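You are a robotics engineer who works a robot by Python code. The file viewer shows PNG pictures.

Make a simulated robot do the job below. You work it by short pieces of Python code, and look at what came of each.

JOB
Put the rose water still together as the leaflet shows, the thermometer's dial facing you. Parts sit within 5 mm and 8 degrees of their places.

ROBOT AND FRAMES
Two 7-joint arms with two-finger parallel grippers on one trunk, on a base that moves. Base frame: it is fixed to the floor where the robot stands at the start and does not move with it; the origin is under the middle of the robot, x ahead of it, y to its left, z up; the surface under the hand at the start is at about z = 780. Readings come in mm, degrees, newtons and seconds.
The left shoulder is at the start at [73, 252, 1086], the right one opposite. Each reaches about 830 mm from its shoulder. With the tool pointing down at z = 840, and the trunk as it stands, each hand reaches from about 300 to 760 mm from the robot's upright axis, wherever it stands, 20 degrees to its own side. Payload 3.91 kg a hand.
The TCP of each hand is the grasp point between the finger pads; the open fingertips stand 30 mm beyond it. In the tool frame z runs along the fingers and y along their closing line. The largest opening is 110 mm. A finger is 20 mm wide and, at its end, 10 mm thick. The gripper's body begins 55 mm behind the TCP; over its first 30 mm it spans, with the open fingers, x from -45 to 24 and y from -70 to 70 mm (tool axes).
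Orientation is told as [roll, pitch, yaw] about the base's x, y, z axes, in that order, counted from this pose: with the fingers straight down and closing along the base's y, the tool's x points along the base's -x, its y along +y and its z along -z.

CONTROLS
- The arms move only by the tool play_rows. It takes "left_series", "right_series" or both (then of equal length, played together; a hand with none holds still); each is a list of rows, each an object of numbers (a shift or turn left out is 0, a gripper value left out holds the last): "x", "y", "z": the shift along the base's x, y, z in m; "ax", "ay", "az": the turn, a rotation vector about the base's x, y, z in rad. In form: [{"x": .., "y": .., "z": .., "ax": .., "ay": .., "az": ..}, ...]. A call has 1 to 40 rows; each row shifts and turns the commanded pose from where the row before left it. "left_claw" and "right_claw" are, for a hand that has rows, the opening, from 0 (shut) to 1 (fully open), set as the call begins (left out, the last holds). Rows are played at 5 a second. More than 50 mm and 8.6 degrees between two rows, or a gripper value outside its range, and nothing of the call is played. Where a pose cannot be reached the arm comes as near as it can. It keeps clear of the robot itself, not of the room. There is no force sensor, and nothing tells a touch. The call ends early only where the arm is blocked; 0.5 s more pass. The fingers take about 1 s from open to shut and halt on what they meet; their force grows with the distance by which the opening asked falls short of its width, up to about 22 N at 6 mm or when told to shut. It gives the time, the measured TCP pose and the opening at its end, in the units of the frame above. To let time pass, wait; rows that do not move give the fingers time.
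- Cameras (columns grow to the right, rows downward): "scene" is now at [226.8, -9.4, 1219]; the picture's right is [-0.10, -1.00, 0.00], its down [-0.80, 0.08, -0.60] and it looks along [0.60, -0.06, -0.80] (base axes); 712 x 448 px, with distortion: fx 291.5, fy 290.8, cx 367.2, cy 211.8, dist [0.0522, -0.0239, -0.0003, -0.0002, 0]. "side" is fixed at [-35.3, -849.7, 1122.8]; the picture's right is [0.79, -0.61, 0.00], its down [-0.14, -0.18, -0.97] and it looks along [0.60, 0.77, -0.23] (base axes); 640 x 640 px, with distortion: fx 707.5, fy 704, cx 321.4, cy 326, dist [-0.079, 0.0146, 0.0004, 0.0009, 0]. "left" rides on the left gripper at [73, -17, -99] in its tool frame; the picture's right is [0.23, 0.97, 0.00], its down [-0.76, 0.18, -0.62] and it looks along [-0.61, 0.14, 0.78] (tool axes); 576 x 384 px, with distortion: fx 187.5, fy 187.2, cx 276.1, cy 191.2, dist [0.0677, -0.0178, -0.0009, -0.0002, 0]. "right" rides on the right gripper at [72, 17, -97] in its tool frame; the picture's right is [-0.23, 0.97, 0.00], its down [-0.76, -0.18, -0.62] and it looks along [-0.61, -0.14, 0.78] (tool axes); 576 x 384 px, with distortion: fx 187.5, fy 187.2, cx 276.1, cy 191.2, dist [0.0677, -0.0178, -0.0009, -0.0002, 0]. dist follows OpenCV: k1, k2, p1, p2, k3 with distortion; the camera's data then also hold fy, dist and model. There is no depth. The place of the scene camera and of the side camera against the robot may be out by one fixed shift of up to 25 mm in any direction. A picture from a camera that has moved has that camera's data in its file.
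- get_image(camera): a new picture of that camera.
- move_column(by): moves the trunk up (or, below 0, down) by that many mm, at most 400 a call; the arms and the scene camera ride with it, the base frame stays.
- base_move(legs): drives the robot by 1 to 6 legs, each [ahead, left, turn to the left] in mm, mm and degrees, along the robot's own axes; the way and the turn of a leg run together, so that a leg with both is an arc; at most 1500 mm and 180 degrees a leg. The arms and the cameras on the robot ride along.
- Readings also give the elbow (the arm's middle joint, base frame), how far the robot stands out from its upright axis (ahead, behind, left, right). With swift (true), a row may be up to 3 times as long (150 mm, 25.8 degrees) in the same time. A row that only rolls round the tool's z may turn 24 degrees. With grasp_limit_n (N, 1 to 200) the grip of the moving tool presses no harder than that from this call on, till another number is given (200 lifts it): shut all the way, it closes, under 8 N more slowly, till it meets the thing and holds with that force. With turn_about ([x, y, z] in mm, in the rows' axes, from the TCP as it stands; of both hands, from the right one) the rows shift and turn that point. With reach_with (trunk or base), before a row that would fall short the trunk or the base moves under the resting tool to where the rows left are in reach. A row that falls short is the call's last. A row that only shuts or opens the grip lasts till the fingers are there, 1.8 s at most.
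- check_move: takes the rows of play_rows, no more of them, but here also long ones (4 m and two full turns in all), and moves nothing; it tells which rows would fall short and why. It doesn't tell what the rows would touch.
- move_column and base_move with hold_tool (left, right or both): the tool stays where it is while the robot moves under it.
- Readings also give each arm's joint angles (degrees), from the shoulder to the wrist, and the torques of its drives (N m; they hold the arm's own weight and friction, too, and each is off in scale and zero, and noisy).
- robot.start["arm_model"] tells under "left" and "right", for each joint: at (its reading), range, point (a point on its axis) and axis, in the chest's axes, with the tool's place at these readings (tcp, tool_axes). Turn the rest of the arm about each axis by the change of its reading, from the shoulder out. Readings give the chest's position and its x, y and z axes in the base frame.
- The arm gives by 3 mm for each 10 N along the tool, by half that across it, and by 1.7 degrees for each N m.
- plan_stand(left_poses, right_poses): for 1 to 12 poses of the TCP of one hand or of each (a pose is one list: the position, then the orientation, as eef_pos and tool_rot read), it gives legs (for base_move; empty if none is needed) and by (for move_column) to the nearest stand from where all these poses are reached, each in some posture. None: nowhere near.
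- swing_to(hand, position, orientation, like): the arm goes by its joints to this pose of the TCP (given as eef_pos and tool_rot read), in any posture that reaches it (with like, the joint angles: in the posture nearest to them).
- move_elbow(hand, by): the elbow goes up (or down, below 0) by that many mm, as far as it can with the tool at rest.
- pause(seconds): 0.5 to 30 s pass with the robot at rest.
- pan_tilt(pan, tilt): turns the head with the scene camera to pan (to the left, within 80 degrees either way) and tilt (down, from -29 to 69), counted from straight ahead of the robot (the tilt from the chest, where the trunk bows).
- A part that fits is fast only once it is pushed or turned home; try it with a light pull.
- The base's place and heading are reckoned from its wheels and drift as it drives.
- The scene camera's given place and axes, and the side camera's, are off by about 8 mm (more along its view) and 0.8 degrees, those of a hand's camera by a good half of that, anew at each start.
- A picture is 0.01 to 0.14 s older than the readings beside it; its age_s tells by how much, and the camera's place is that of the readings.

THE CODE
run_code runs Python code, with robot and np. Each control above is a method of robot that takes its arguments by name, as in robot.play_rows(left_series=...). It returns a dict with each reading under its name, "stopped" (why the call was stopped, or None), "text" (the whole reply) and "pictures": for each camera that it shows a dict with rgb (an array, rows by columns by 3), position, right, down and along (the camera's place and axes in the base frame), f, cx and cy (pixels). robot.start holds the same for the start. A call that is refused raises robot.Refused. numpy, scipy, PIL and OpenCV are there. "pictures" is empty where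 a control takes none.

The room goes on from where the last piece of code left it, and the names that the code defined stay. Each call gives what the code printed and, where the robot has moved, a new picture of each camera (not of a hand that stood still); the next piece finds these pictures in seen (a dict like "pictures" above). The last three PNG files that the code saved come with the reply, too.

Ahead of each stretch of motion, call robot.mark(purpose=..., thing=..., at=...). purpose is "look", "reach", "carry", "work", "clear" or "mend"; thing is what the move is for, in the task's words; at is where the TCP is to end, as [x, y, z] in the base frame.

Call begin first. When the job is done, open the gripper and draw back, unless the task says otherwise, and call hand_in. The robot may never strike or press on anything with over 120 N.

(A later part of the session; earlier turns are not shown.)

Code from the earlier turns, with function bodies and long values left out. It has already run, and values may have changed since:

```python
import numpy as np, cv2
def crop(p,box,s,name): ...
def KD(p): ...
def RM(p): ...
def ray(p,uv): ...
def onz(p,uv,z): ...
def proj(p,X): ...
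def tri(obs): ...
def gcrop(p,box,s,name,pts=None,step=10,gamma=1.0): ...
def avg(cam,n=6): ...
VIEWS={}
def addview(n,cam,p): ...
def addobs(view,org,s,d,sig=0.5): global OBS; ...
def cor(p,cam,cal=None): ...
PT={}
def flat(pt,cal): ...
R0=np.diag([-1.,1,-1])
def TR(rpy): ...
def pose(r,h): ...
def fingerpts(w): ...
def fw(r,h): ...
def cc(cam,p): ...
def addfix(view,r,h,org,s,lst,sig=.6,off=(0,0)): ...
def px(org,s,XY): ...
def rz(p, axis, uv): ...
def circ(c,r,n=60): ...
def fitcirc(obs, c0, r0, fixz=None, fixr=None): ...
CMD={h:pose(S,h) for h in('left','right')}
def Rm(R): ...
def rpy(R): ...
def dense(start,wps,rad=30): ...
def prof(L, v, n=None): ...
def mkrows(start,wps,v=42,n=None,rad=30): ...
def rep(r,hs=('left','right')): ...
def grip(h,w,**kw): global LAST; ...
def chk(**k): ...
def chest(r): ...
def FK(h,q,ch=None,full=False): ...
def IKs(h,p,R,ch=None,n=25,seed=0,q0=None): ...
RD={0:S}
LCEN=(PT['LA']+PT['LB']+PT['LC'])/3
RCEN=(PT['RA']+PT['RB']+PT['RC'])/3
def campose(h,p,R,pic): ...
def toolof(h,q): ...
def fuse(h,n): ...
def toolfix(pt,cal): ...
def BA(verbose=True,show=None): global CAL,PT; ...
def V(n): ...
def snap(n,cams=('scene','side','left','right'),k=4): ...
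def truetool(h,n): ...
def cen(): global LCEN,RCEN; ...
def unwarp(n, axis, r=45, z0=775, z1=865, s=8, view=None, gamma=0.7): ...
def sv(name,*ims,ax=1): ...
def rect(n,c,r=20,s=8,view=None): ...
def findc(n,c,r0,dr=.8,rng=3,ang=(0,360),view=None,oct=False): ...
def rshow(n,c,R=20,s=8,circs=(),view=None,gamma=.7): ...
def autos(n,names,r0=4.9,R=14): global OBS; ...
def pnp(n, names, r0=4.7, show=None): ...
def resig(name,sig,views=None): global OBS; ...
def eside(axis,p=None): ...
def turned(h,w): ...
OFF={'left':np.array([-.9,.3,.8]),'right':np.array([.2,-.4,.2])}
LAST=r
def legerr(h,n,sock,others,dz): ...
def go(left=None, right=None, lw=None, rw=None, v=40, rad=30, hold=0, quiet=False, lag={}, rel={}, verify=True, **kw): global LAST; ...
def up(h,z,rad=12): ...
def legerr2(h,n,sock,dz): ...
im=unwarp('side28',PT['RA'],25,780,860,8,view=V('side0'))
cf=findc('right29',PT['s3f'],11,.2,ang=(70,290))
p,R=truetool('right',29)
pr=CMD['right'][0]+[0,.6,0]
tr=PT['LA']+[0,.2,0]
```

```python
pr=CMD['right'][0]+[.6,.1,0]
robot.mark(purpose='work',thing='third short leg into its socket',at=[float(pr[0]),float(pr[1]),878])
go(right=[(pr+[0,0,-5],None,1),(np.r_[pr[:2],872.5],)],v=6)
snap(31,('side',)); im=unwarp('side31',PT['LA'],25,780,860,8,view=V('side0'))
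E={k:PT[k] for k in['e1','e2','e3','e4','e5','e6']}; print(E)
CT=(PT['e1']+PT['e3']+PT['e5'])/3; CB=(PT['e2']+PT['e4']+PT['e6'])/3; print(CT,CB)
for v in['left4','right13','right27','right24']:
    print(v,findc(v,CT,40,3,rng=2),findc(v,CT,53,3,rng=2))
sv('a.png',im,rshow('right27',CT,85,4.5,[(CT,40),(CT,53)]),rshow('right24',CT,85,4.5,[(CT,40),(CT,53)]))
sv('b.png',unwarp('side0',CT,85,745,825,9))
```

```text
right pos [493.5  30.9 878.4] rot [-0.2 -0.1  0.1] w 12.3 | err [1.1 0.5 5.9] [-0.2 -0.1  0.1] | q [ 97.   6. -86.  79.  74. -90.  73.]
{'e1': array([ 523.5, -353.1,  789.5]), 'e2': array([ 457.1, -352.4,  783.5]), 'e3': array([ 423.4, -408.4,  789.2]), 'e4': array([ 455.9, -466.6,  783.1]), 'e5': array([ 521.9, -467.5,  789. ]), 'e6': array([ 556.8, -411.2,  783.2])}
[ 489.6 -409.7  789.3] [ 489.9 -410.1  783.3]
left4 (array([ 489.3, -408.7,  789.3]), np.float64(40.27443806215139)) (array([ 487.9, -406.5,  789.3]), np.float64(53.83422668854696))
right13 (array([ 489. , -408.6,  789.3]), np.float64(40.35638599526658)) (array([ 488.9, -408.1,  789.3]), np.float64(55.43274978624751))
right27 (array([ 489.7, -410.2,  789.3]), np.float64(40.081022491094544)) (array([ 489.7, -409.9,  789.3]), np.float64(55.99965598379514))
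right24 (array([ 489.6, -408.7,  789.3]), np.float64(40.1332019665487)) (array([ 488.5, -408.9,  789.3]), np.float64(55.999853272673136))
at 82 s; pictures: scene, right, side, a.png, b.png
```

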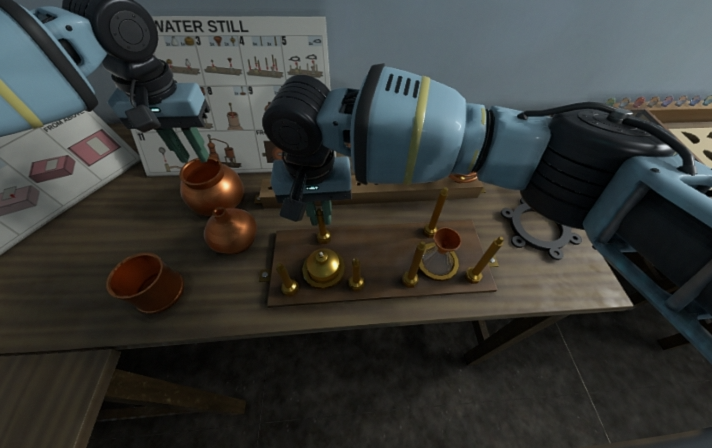

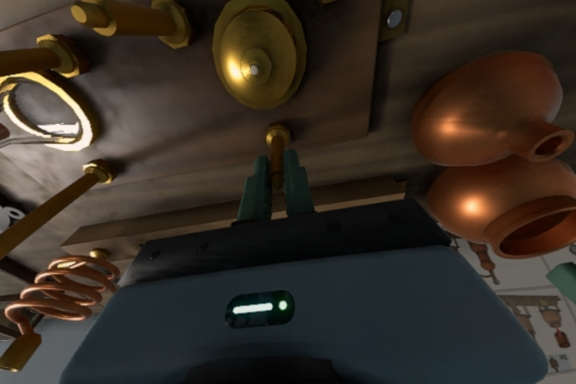

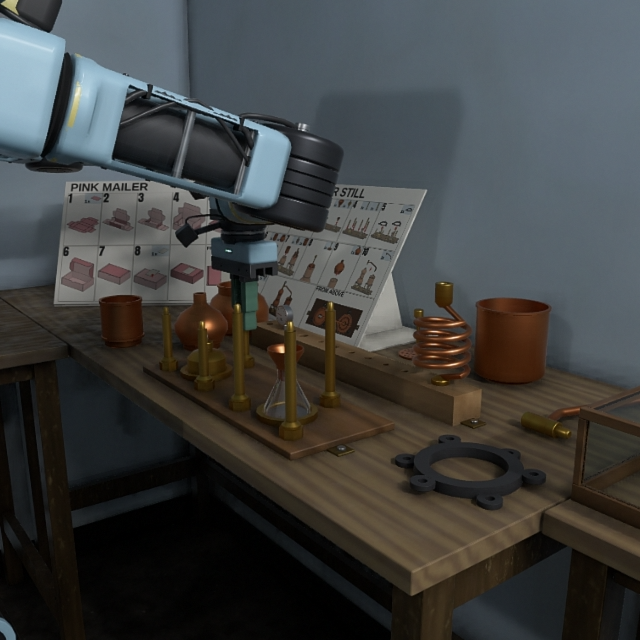

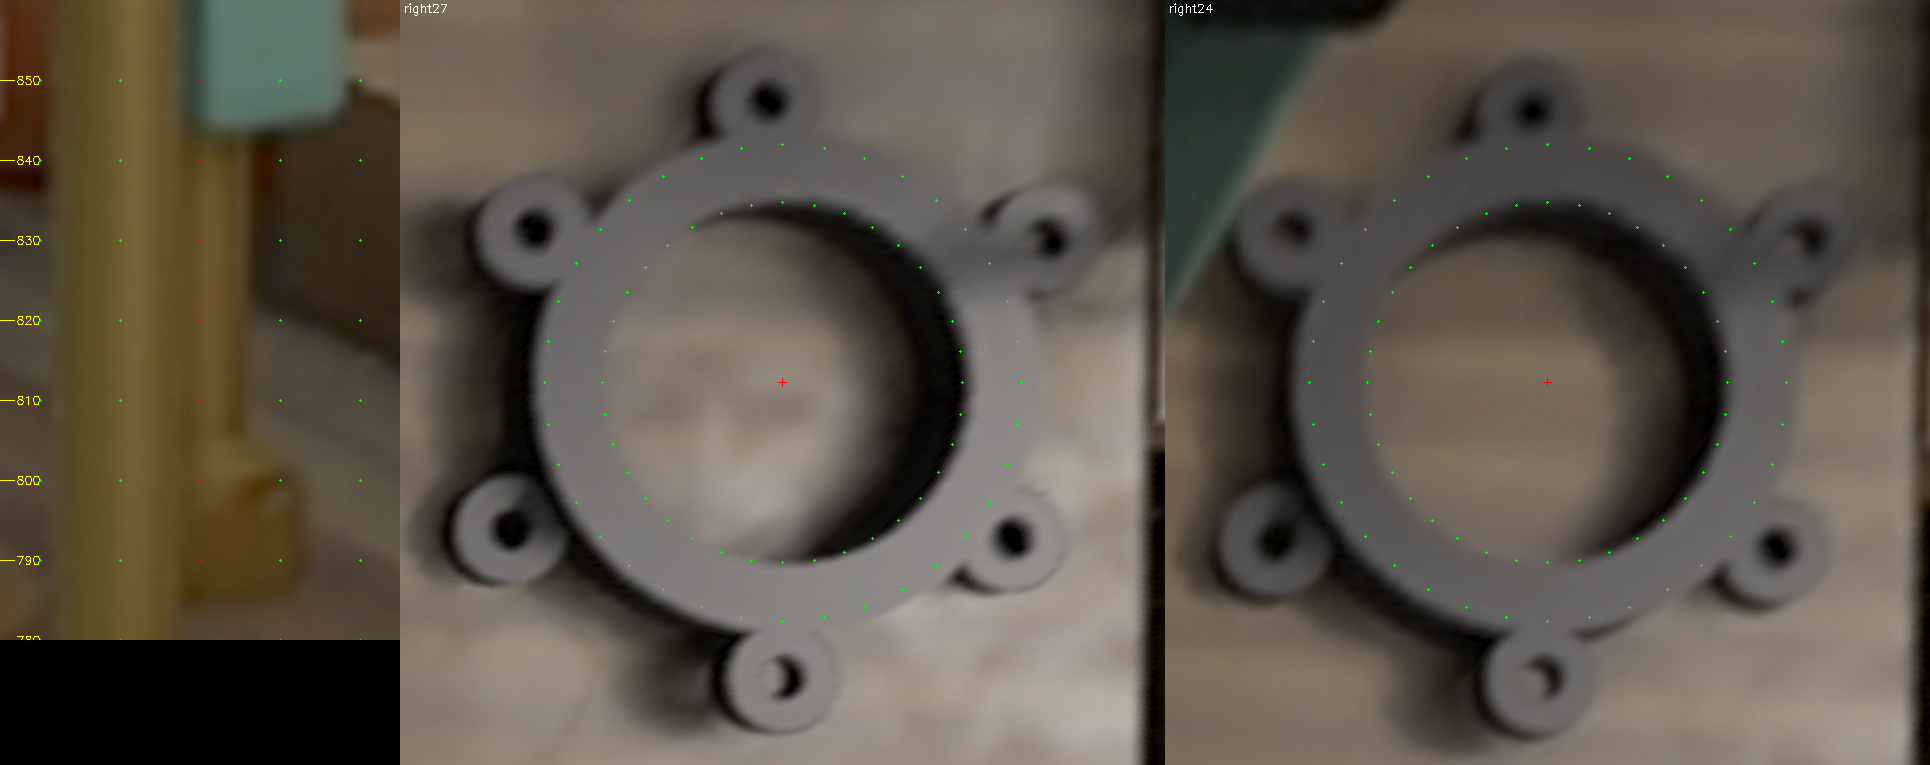

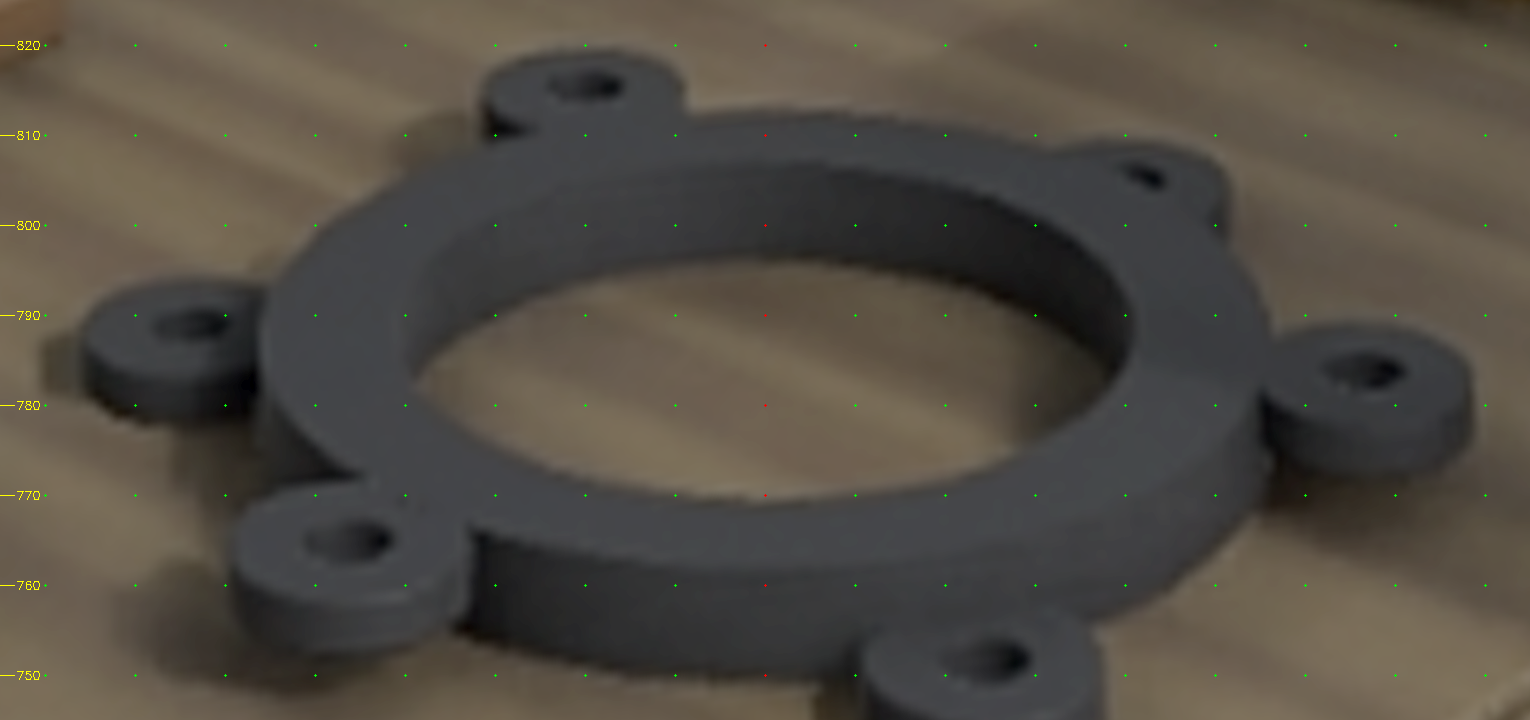

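```python
sc=V('scene0')
print('case foot',onz(sc,(619,194.5),778),onz(sc,(563,121),778),'top',tri([(sc,np.array([655,160.])),(V('right0'),np.array([194.5,171.5]))]))
def pol(c,r,a): return np.array([c[0]+r*np.cos(np.radians(a)),c[1]+r*np.sin(np.radians(a)),c[2]])
def phase(c,pts):
    a=np.array([np.arctan2(p[1]-c[1],p[0]-c[0]) for p in pts]); return np.degrees(np.angle(np.exp(3j*a).sum()))/3
aT=phase(CT,[PT[k] for k in('e1','e3','e5')]); aB=phase(CB,[PT[k] for k in('e2','e4','e6')]); aL=phase(LCEN,[PT[k] for k in('LA','LB','LC')]); aR=phase(RCEN,[PT[k] for k in('RA','RB','RC')])
print(aT,aB,aL,aR)
ag=aT-180; g=pol(CT,48,ag); psi=ag+90; print(g,psi)
robot.mark(purpose='reach',thing='top ring',at=[float(g[0]),float(g[1]),814])
go(right=[up('right',925,10),([500,-40,972],None,30),([500,-260,975],[0,0,-15],50),(np.r_[g[:2],920],[0,0,psi],30),(np.r_[g[:2],845],)],rw=30,rel={'right':5},v=40)
snap(32)
sv('a.png',rshow('right32',CT,85,6,[(CT,40),(CT,56)]+[(PT[k],4.6) for k in('e1','e3','e5')]))
```

```text
case foot [ 526.9 -517.1  778. ] [ 743.3 -519.3  778. ] top (array([ 529.2, -514.2,  863.5]), [array([-0.4, -0.3]), array([-0.3, -0.3])])
59.06548216803704 -0.8111533960082369 -0.7559636938363555 -0.9118399127274962
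[ 464.9 -450.9  789.3] -30.93451783196295
right pos [ 466.7 -450.9  844.9] rot [ -0.4   0.1 -30.6] w 30.1 | err [ 1.8 -0.  -0.1] [-0.3  0.3  0.3] | q [ 85.  70. -77.  95.  79. -78.  56.]
at 86 s; pictures: scene, right, side, a.png
```

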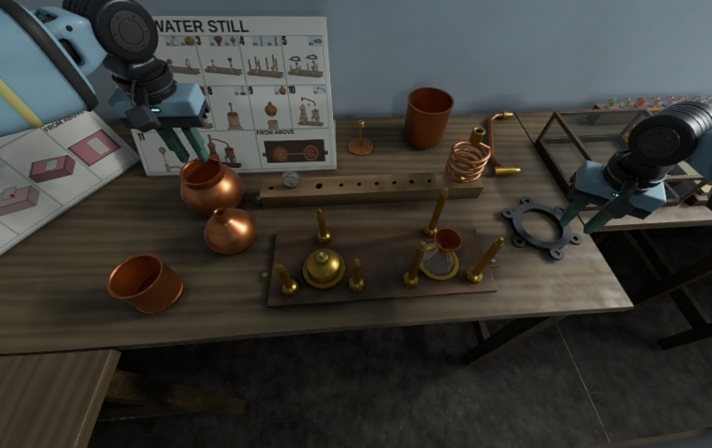

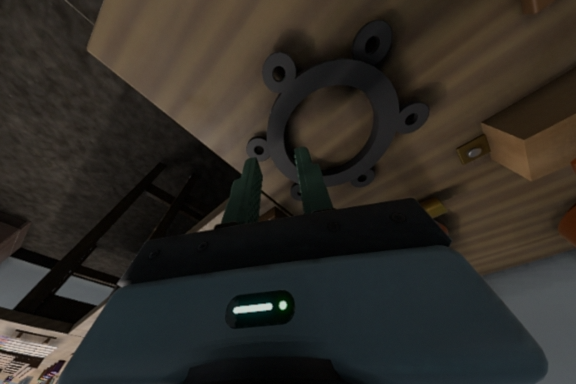

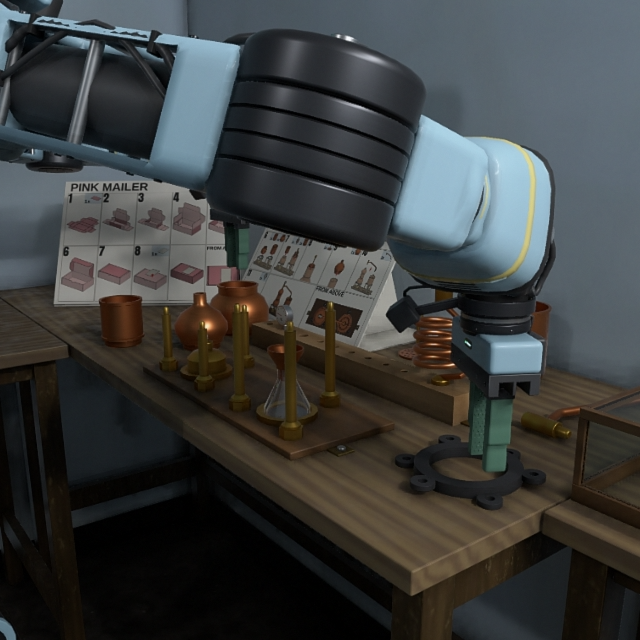

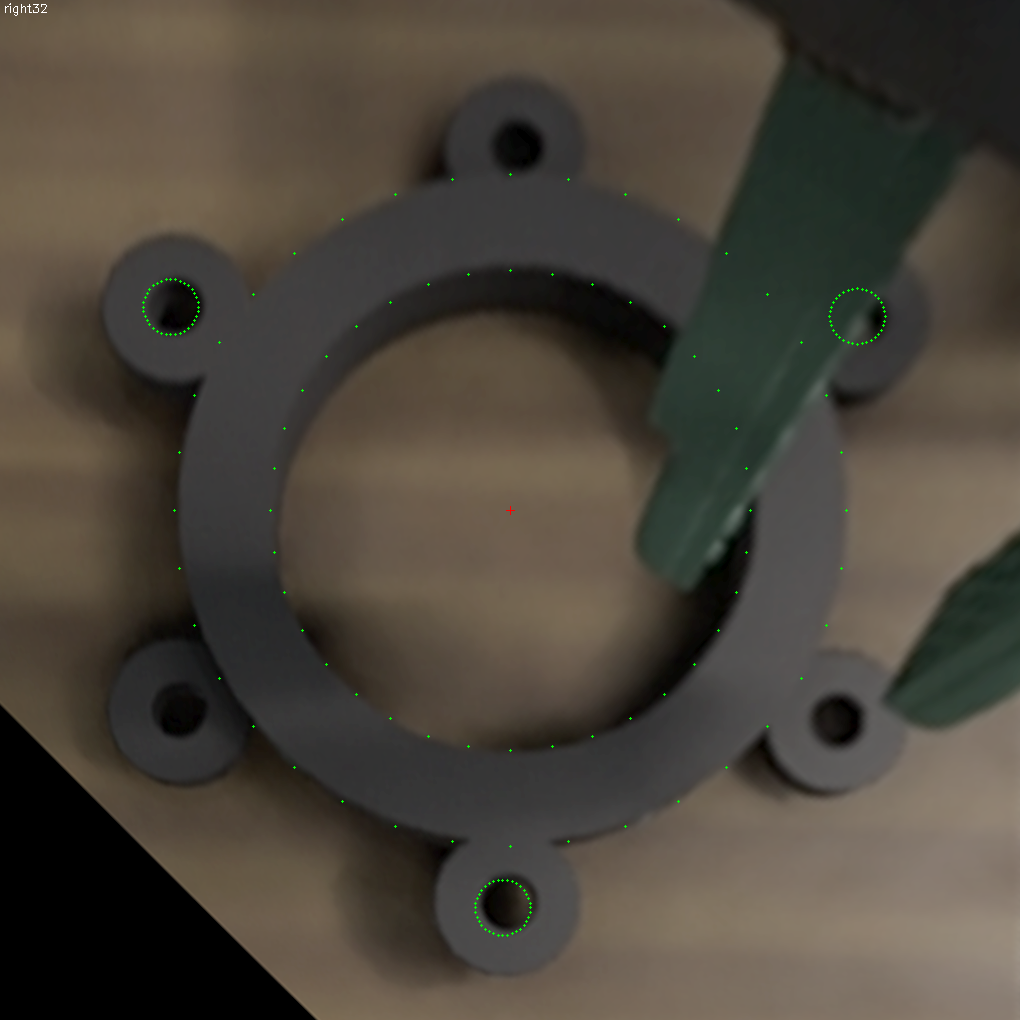

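```python
g=pol(CT,47.4,ag)+[-.3,-.3,0]
go(right=[(np.r_[g[:2],813.9],)],v=12)
grip('right',0)
snap(33,('right',))
assert 14<LAST['right_grip_width']<19
robot.mark(purpose='carry',thing='top ring',at=[449,-11,893])
go(right=[up('right',850)],v=15)
snap(34)
sv('a.png',gcrop(VIEWS['right33'][1],(230,20,480,220),3.6,None,gamma=.55),gcrop(VIEWS['right34'][1],(230,20,480,220),3.6,None,gamma=.55))
sv('b.png',unwarp('side34',CT,85,765,865,9,view=V('side0')))
```

```text
right pos [ 465.9 -450.5  815.9] rot [ -0.4   0.  -30.6] w 30.3 | err [1.  0.1 2. ] [-0.3  0.2  0.3] | q [ 85.  68. -80.  93.  78. -74.  56.]
right pos [ 465.4 -450.5  815.5] rot [ -0.2   0.  -31. ] w 15.9 | err [0.5 0.1 1.6] [-0.2  0.1 -0.1] | q [ 85.  68. -80.  93.  78. -74.  57.]
right pos [ 465.5 -450.6  849.8] rot [ -0.3   0.2 -31. ] w 15.8 | err [ 0.6  0.  -0.2] [-0.2  0.3 -0.1] | q [ 87.  70. -78.  96.  80. -78.  57.]
at 90 s; pictures: scene, right, side, a.png, b.png
```

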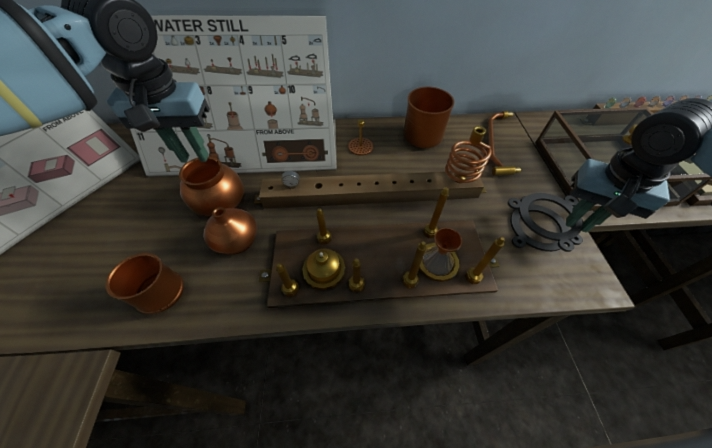

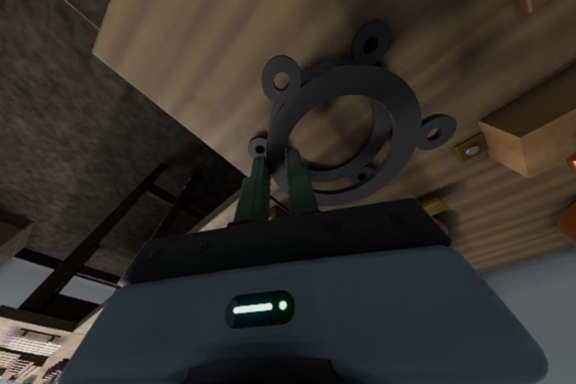

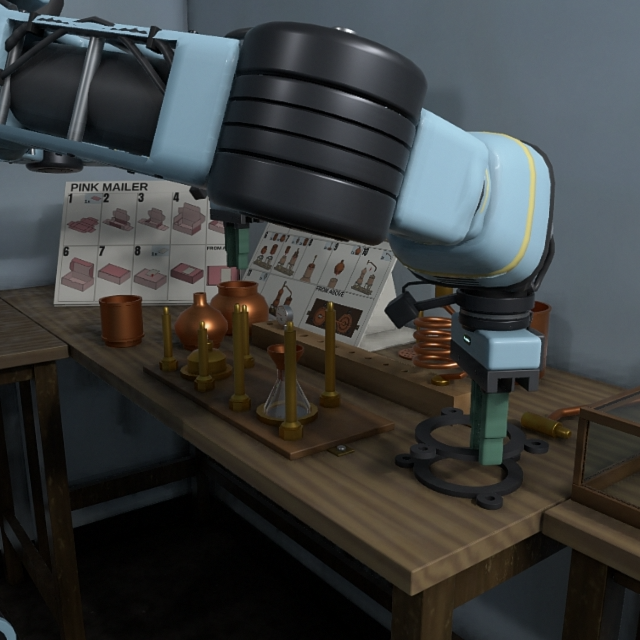

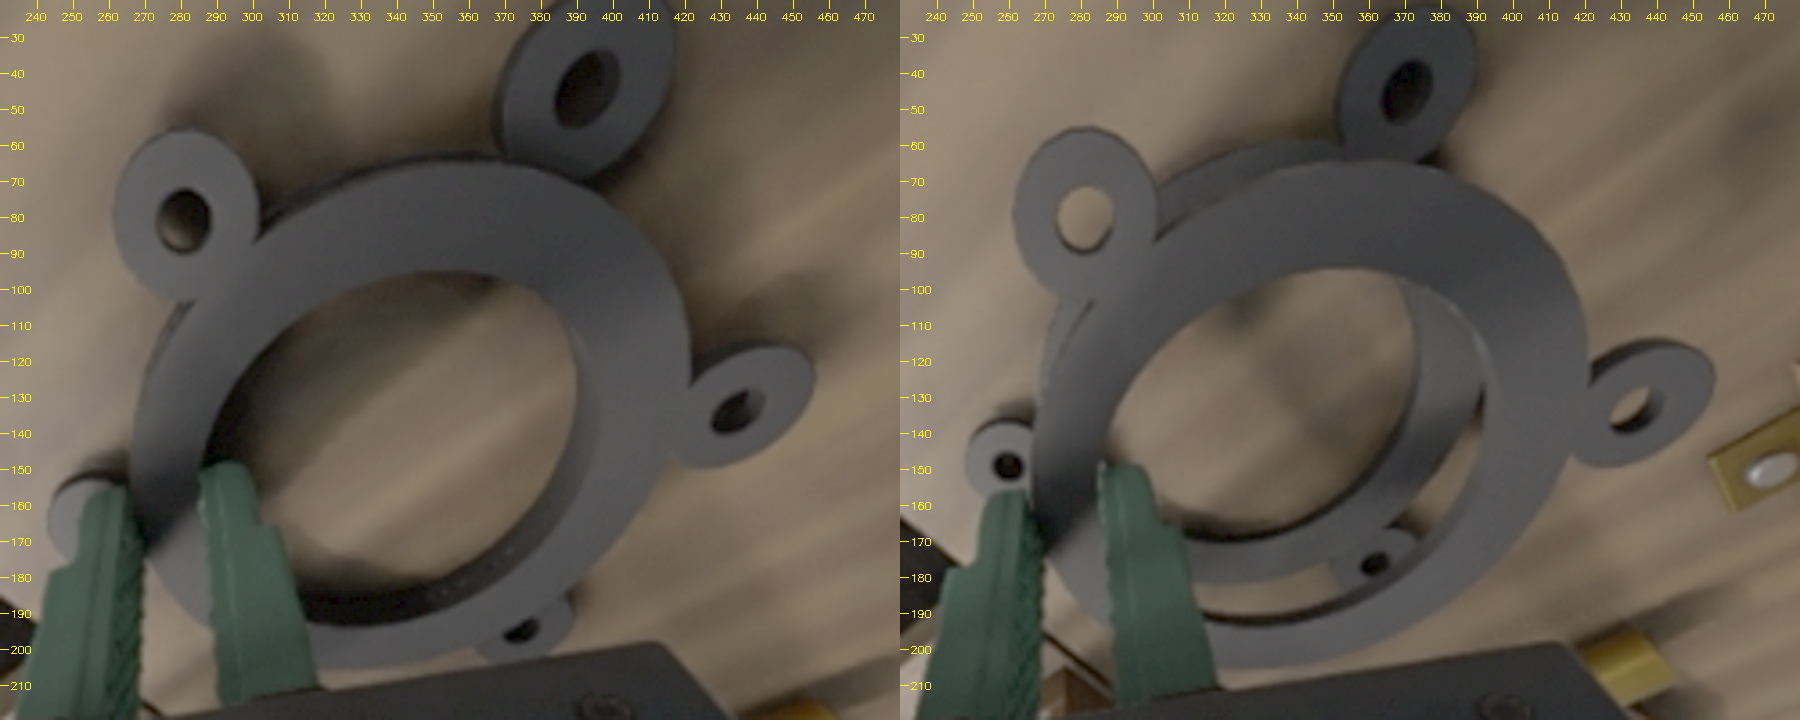

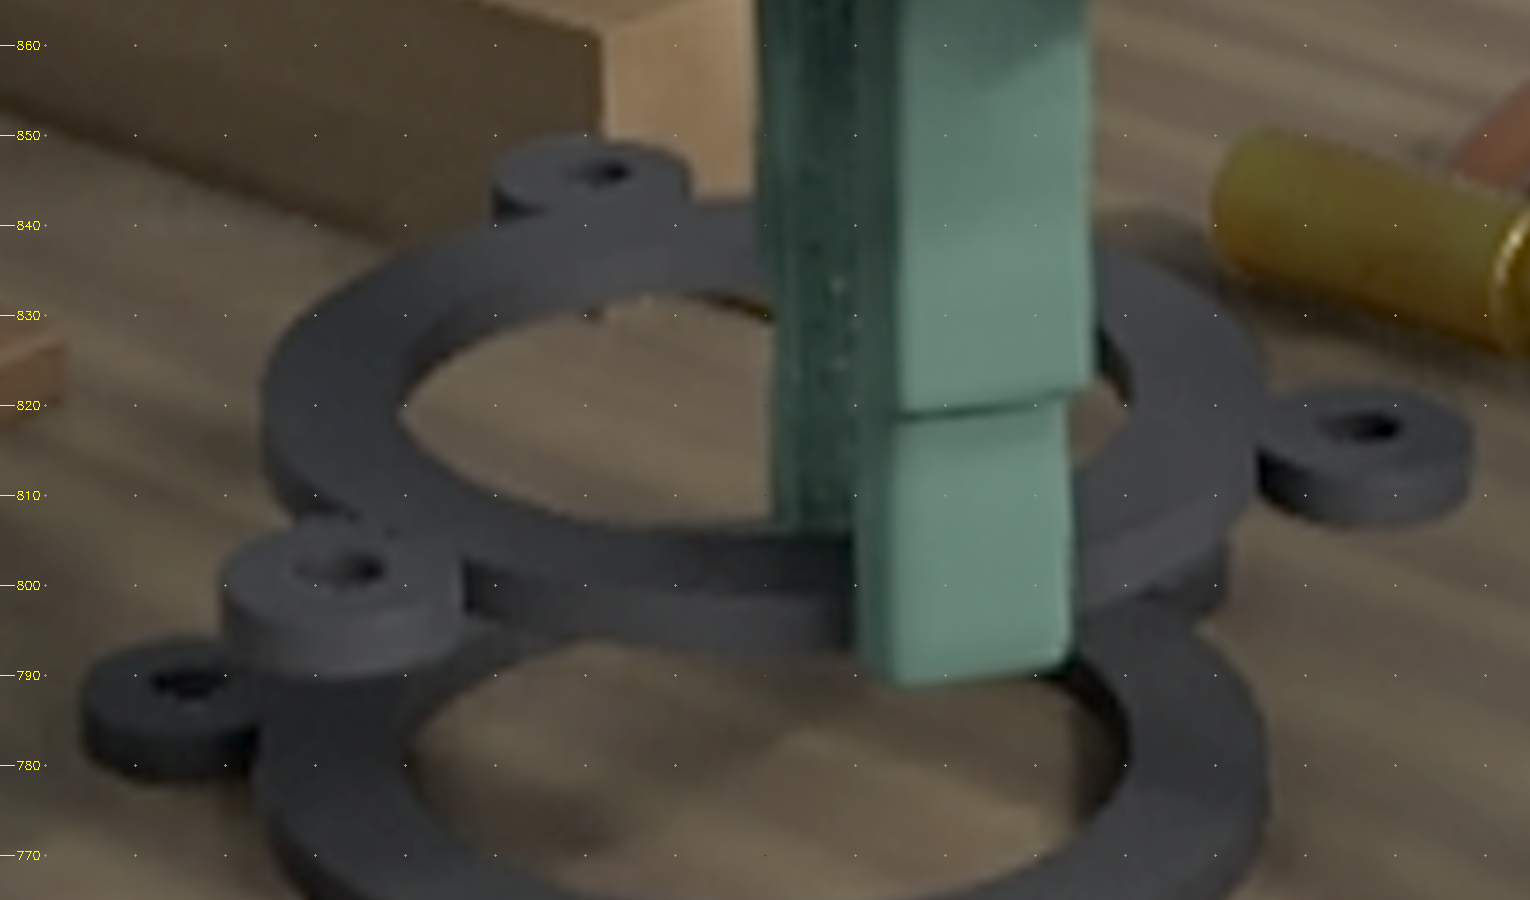

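```python
sd=V('side0')
def uw2uv(axis,r,z1,s,XY,view):
    e=np.r_[eside(axis,view),0]; return proj(view,np.r_[axis[:2],0]+(XY[0]/s-r)*e+np.array([0,0,z1-XY[1]/s]))
p,R=truetool('right',34); print(p,CMD['right'][0])
Rv=V('right34')
for name,uvh,XY in[('e3',px((230,20),3.6,(1086-900,219)),(340,569)),('e1',px((230,20),3.6,(1637-900,410)),(590,172))]:
    X,res=tri([(Rv,uvh),(sd,uw2uv(CT,85,865,9,XY,sd))]); print(name,X,res,'in tool',(X-p)@R)
# side-only: shift of each eye against its place on the stack
for name,a,b in[('e3',(347,540),(340,569)),('e1',(587,86),(590,172)),('e5',(1366,370),(1361,426))]:
    u0=uw2uv(CT,85,825,9,a,sd); u1=uw2uv(CT,85,865,9,b,sd); print(name,rz(sd,PT[name],[u0,u1]).ravel())
ims=[]
for k,z in[('LA',881),('LB',881),('LC',881),('RA',923),('RB',923),('RC',923)]:
    ims.append(unwarp('side32' if k!='LA' else 'side34',PT[k],14,z-25,z+8,10,view=sd))
sv('a.png',*ims)
```

```text
[ 465.2 -450.8  850.1] [ 464.9 -450.6  850. ]
e3 [ 424.4 -407.2  823. ] [array([-0. , -0.7]), array([ 0.4, -0. ])] in tool [57.3 16.5 27.2]
e1 [ 524.3 -353.8  822.9] [array([ 0.1, -0.7]), array([ 0.4, -0.2])] in tool [ -0.8 113.7  26.5]
e3 [ -0.2 789.5   0.5 823.6]
e1 [ -0.3 789.6  -0.7 822.7]
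e5 [ -0.5 789.5   0.1 822.6]
at 90 s; pictures: a.png
```

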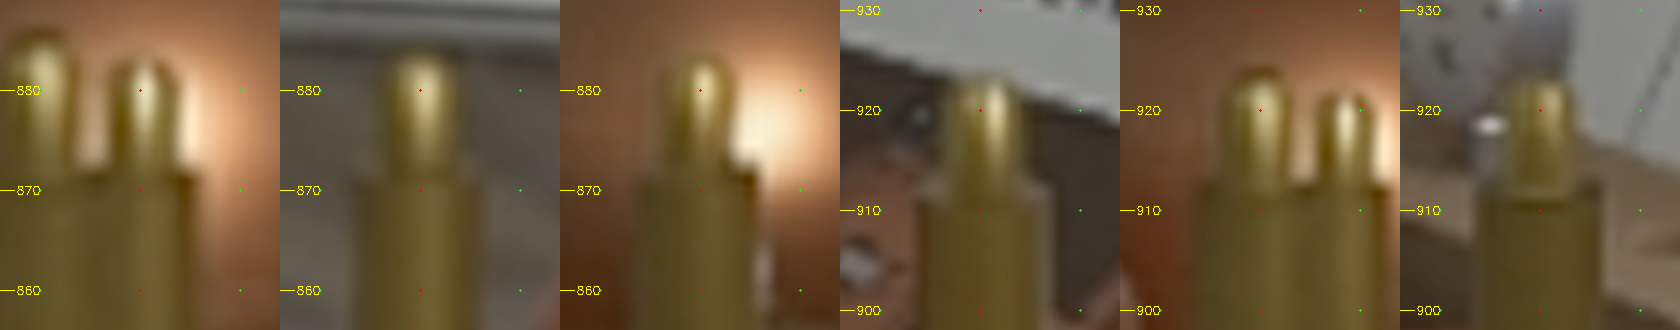

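```python
def fit2(A,B):
    # planar rigid fit A->B: angle (deg), shift
    A=np.array(A)[:,:2];B=np.array(B)[:,:2]; a=A-A.mean(0); b=B-B.mean(0)
    th=np.arctan2((a[:,0]*b[:,1]-a[:,1]*b[:,0]).sum(),(a*b).sum()); Q=np.array([[np.cos(th),-np.sin(th)],[np.sin(th),np.cos(th)]])
    return np.degrees(th),B.mean(0)-Q@A.mean(0),Q
inT=np.array([[57.3,16.5,26.9],[-.8,113.7,27.2]])
th,t,Q=fit2(inT@R0.T,[PT['LC'],PT['LB']]); print(th,t)
tg=t-OFF['right'][:2]
robot.mark(purpose='carry',thing='top ring',at=[float(tg[0]),float(tg[1]),904])
go(right=[([470,-440,975],None,50),([455,-120,976],[0,0,th-8],40),(np.r_[tg,965],[0,0,th],20),(np.r_[tg,921],)],v=34)
snap(35)
gcrop(VIEWS['right35'][1],(230,20,480,220),6,'a.png',gamma=.6,pts=proj(V('right35'),np.array([np.r_[PT[k][:2],883] for k in('LA','LB','LC')])))
gcrop(VIEWS['side35'][1],(140,270,280,350),11,'b.png',gamma=.6)
```

```text
30.115850486876887 [449.8 -10.7]
right pos [451.2 -11.2 920.4] rot [ 0.3  0.  30. ] w 15.8 | err [ 1.6 -0.9 -0.6] [ 0.3  0.2 -0.1] | q [ 99.  15. -84.  98.  77. -94.  51.]
at 94 s; pictures: scene, right, side, a.png, b.png
```

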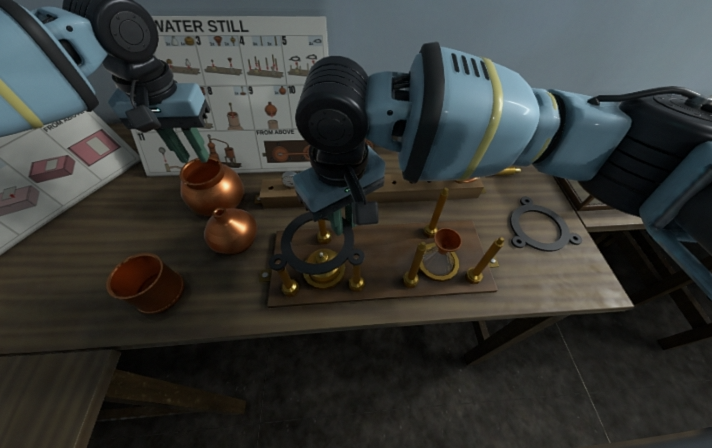

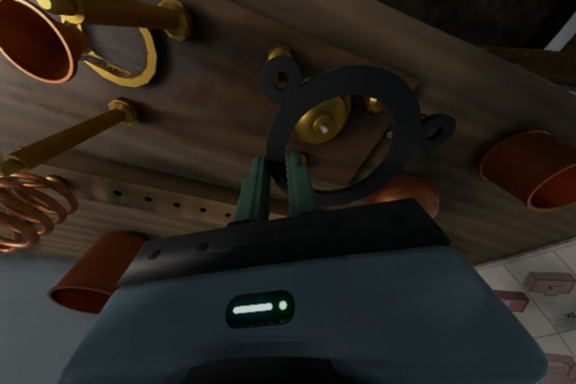

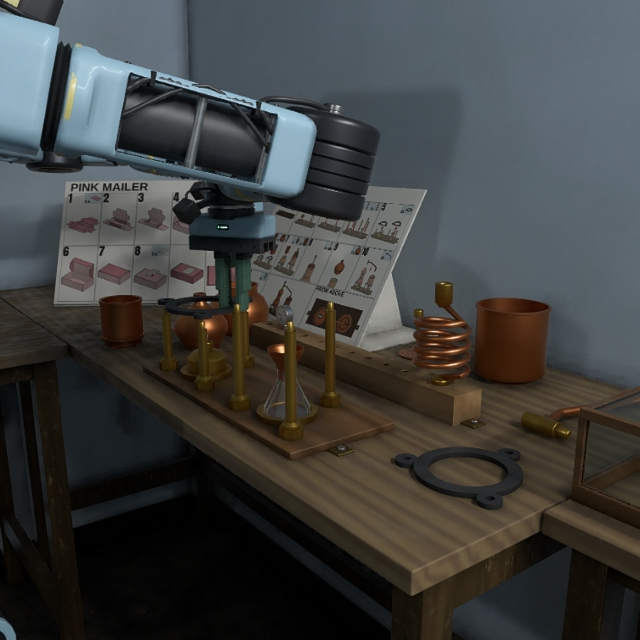

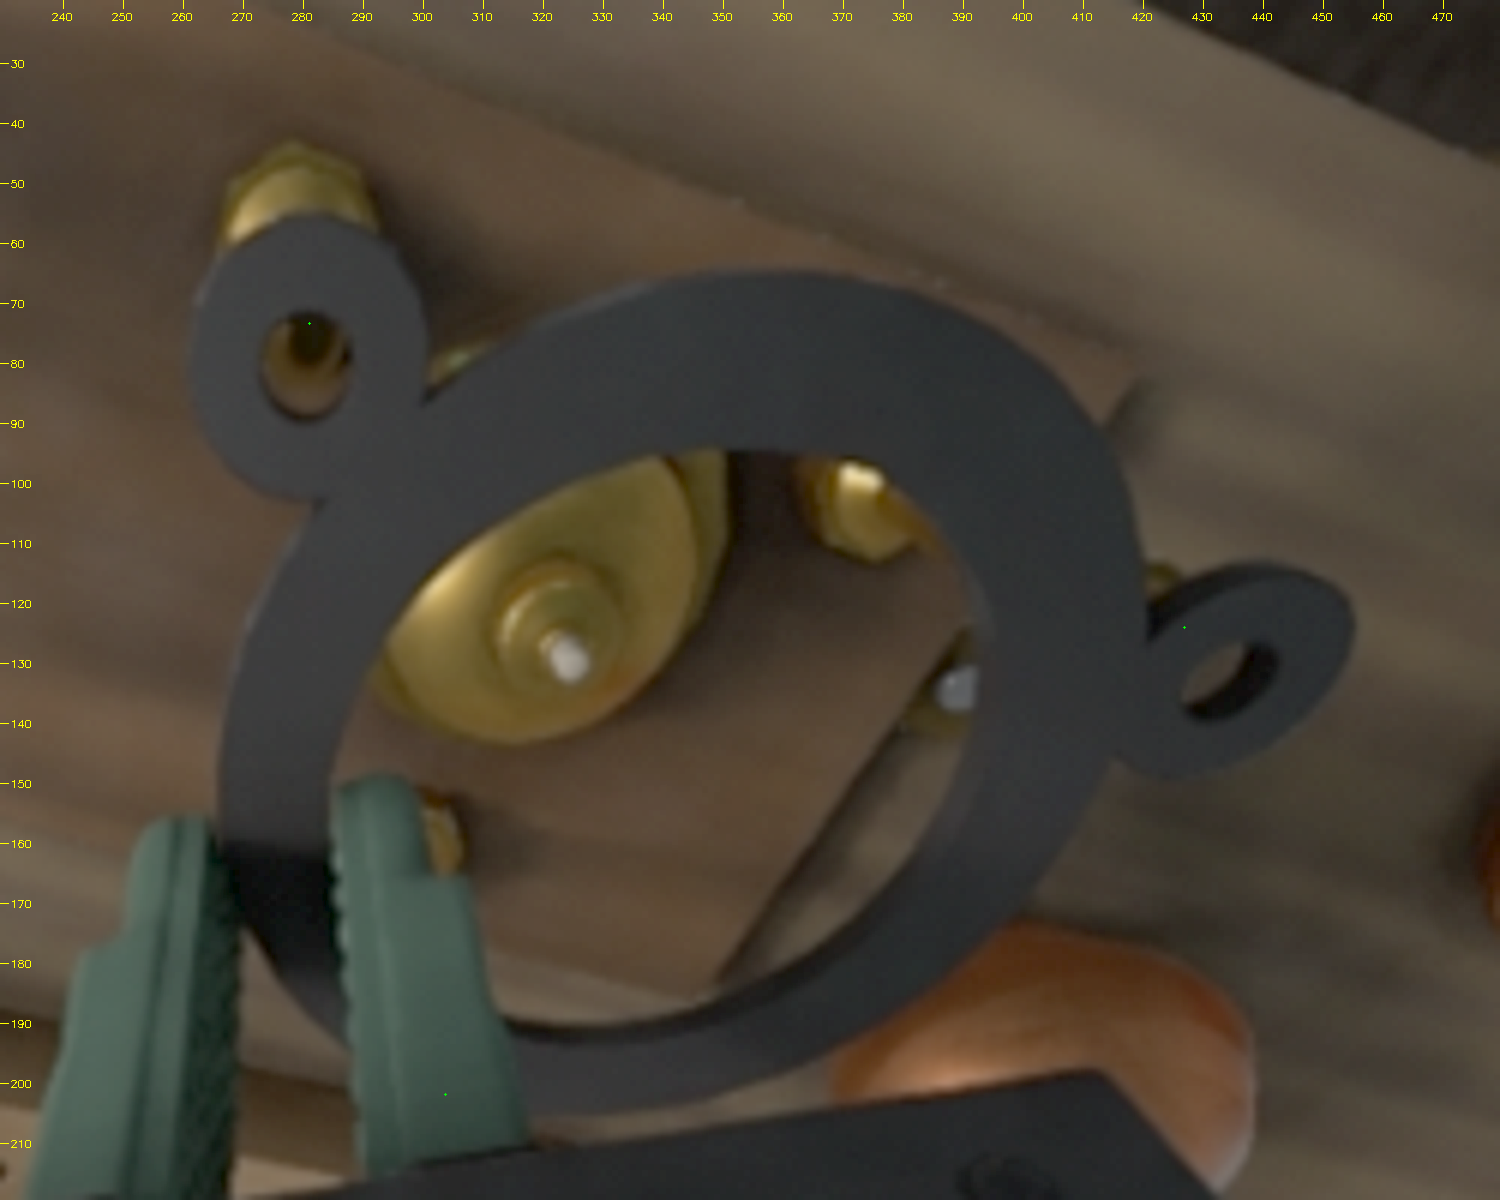

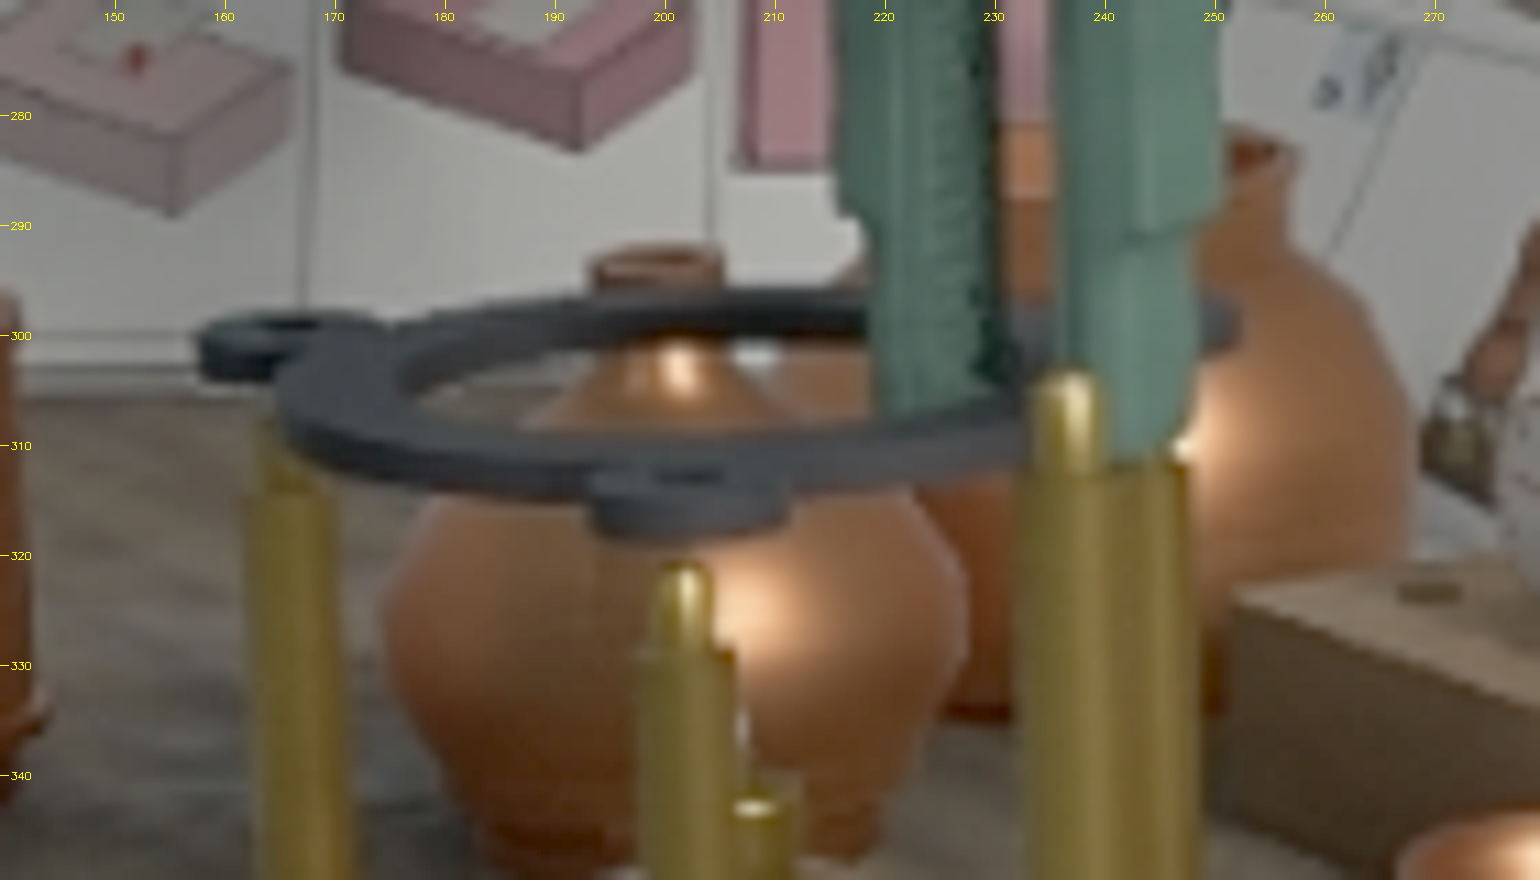

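```python
Rv=V('right35'); p,R=truetool('right',35)
eye=onz(Rv,px((230,20),6,(306,366)),p[2]-26.9); pin=onz(Rv,px((230,20),6,(311,337)),883); print(p,eye,pin,pin-eye)
eye2=onz(Rv,px((230,20),6,(1230,681)),p[2]-27.2); print(eye2,PT['LB'],PT['LC'])
d=(pin-eye)[:2]; e=eside(PT['LC']); d=d+0.5*(-.5-d@e)*e; print(d)
assert np.abs(d).max()<2
pr=CMD['right'][0]+np.r_[d,0]
robot.mark(purpose='work',thing='ring onto the short legs',at=[float(pr[0]),float(pr[1]),904])
go(right=[(pr+[0,0,-3],None,1),(np.r_[pr[:2],902],)],v=5)
print(RD[35]['right_joint torques'],LAST['right_joint torques'])
snap(36)
gcrop(VIEWS['right36'][1],(230,20,480,220),5,'a.png',gamma=.6)
gcrop(VIEWS['side36'][1],(140,270,280,350),11,'b.png',gamma=.6)
```

```text
[451.8 -11.  920.7] [394.3 -25.5 893.8] [393.1 -25.  883. ] [ -1.2   0.4 -10.8]
[396.   89.4 893.5] [393.5  88.5 799.9] [392.  -25.6 799.9]
[-0.9  0.2]
right pos [449.6 -11.  904. ] rot [ 0.3  0.  30. ] w 15.8 | err [ 0.9 -0.9  2. ] [ 0.3  0.2 -0.1] | q [ 98.  15. -84.  97.  75. -93.  51.]
[24.8, -1.14, 11.74, 1.76, 0.11, 0.01, -0.05] [21.03, -1.49, 9.24, 1.68, -0.11, 0.11, 0.01]
at 95 s; pictures: scene, right, side, a.png, b.png
```

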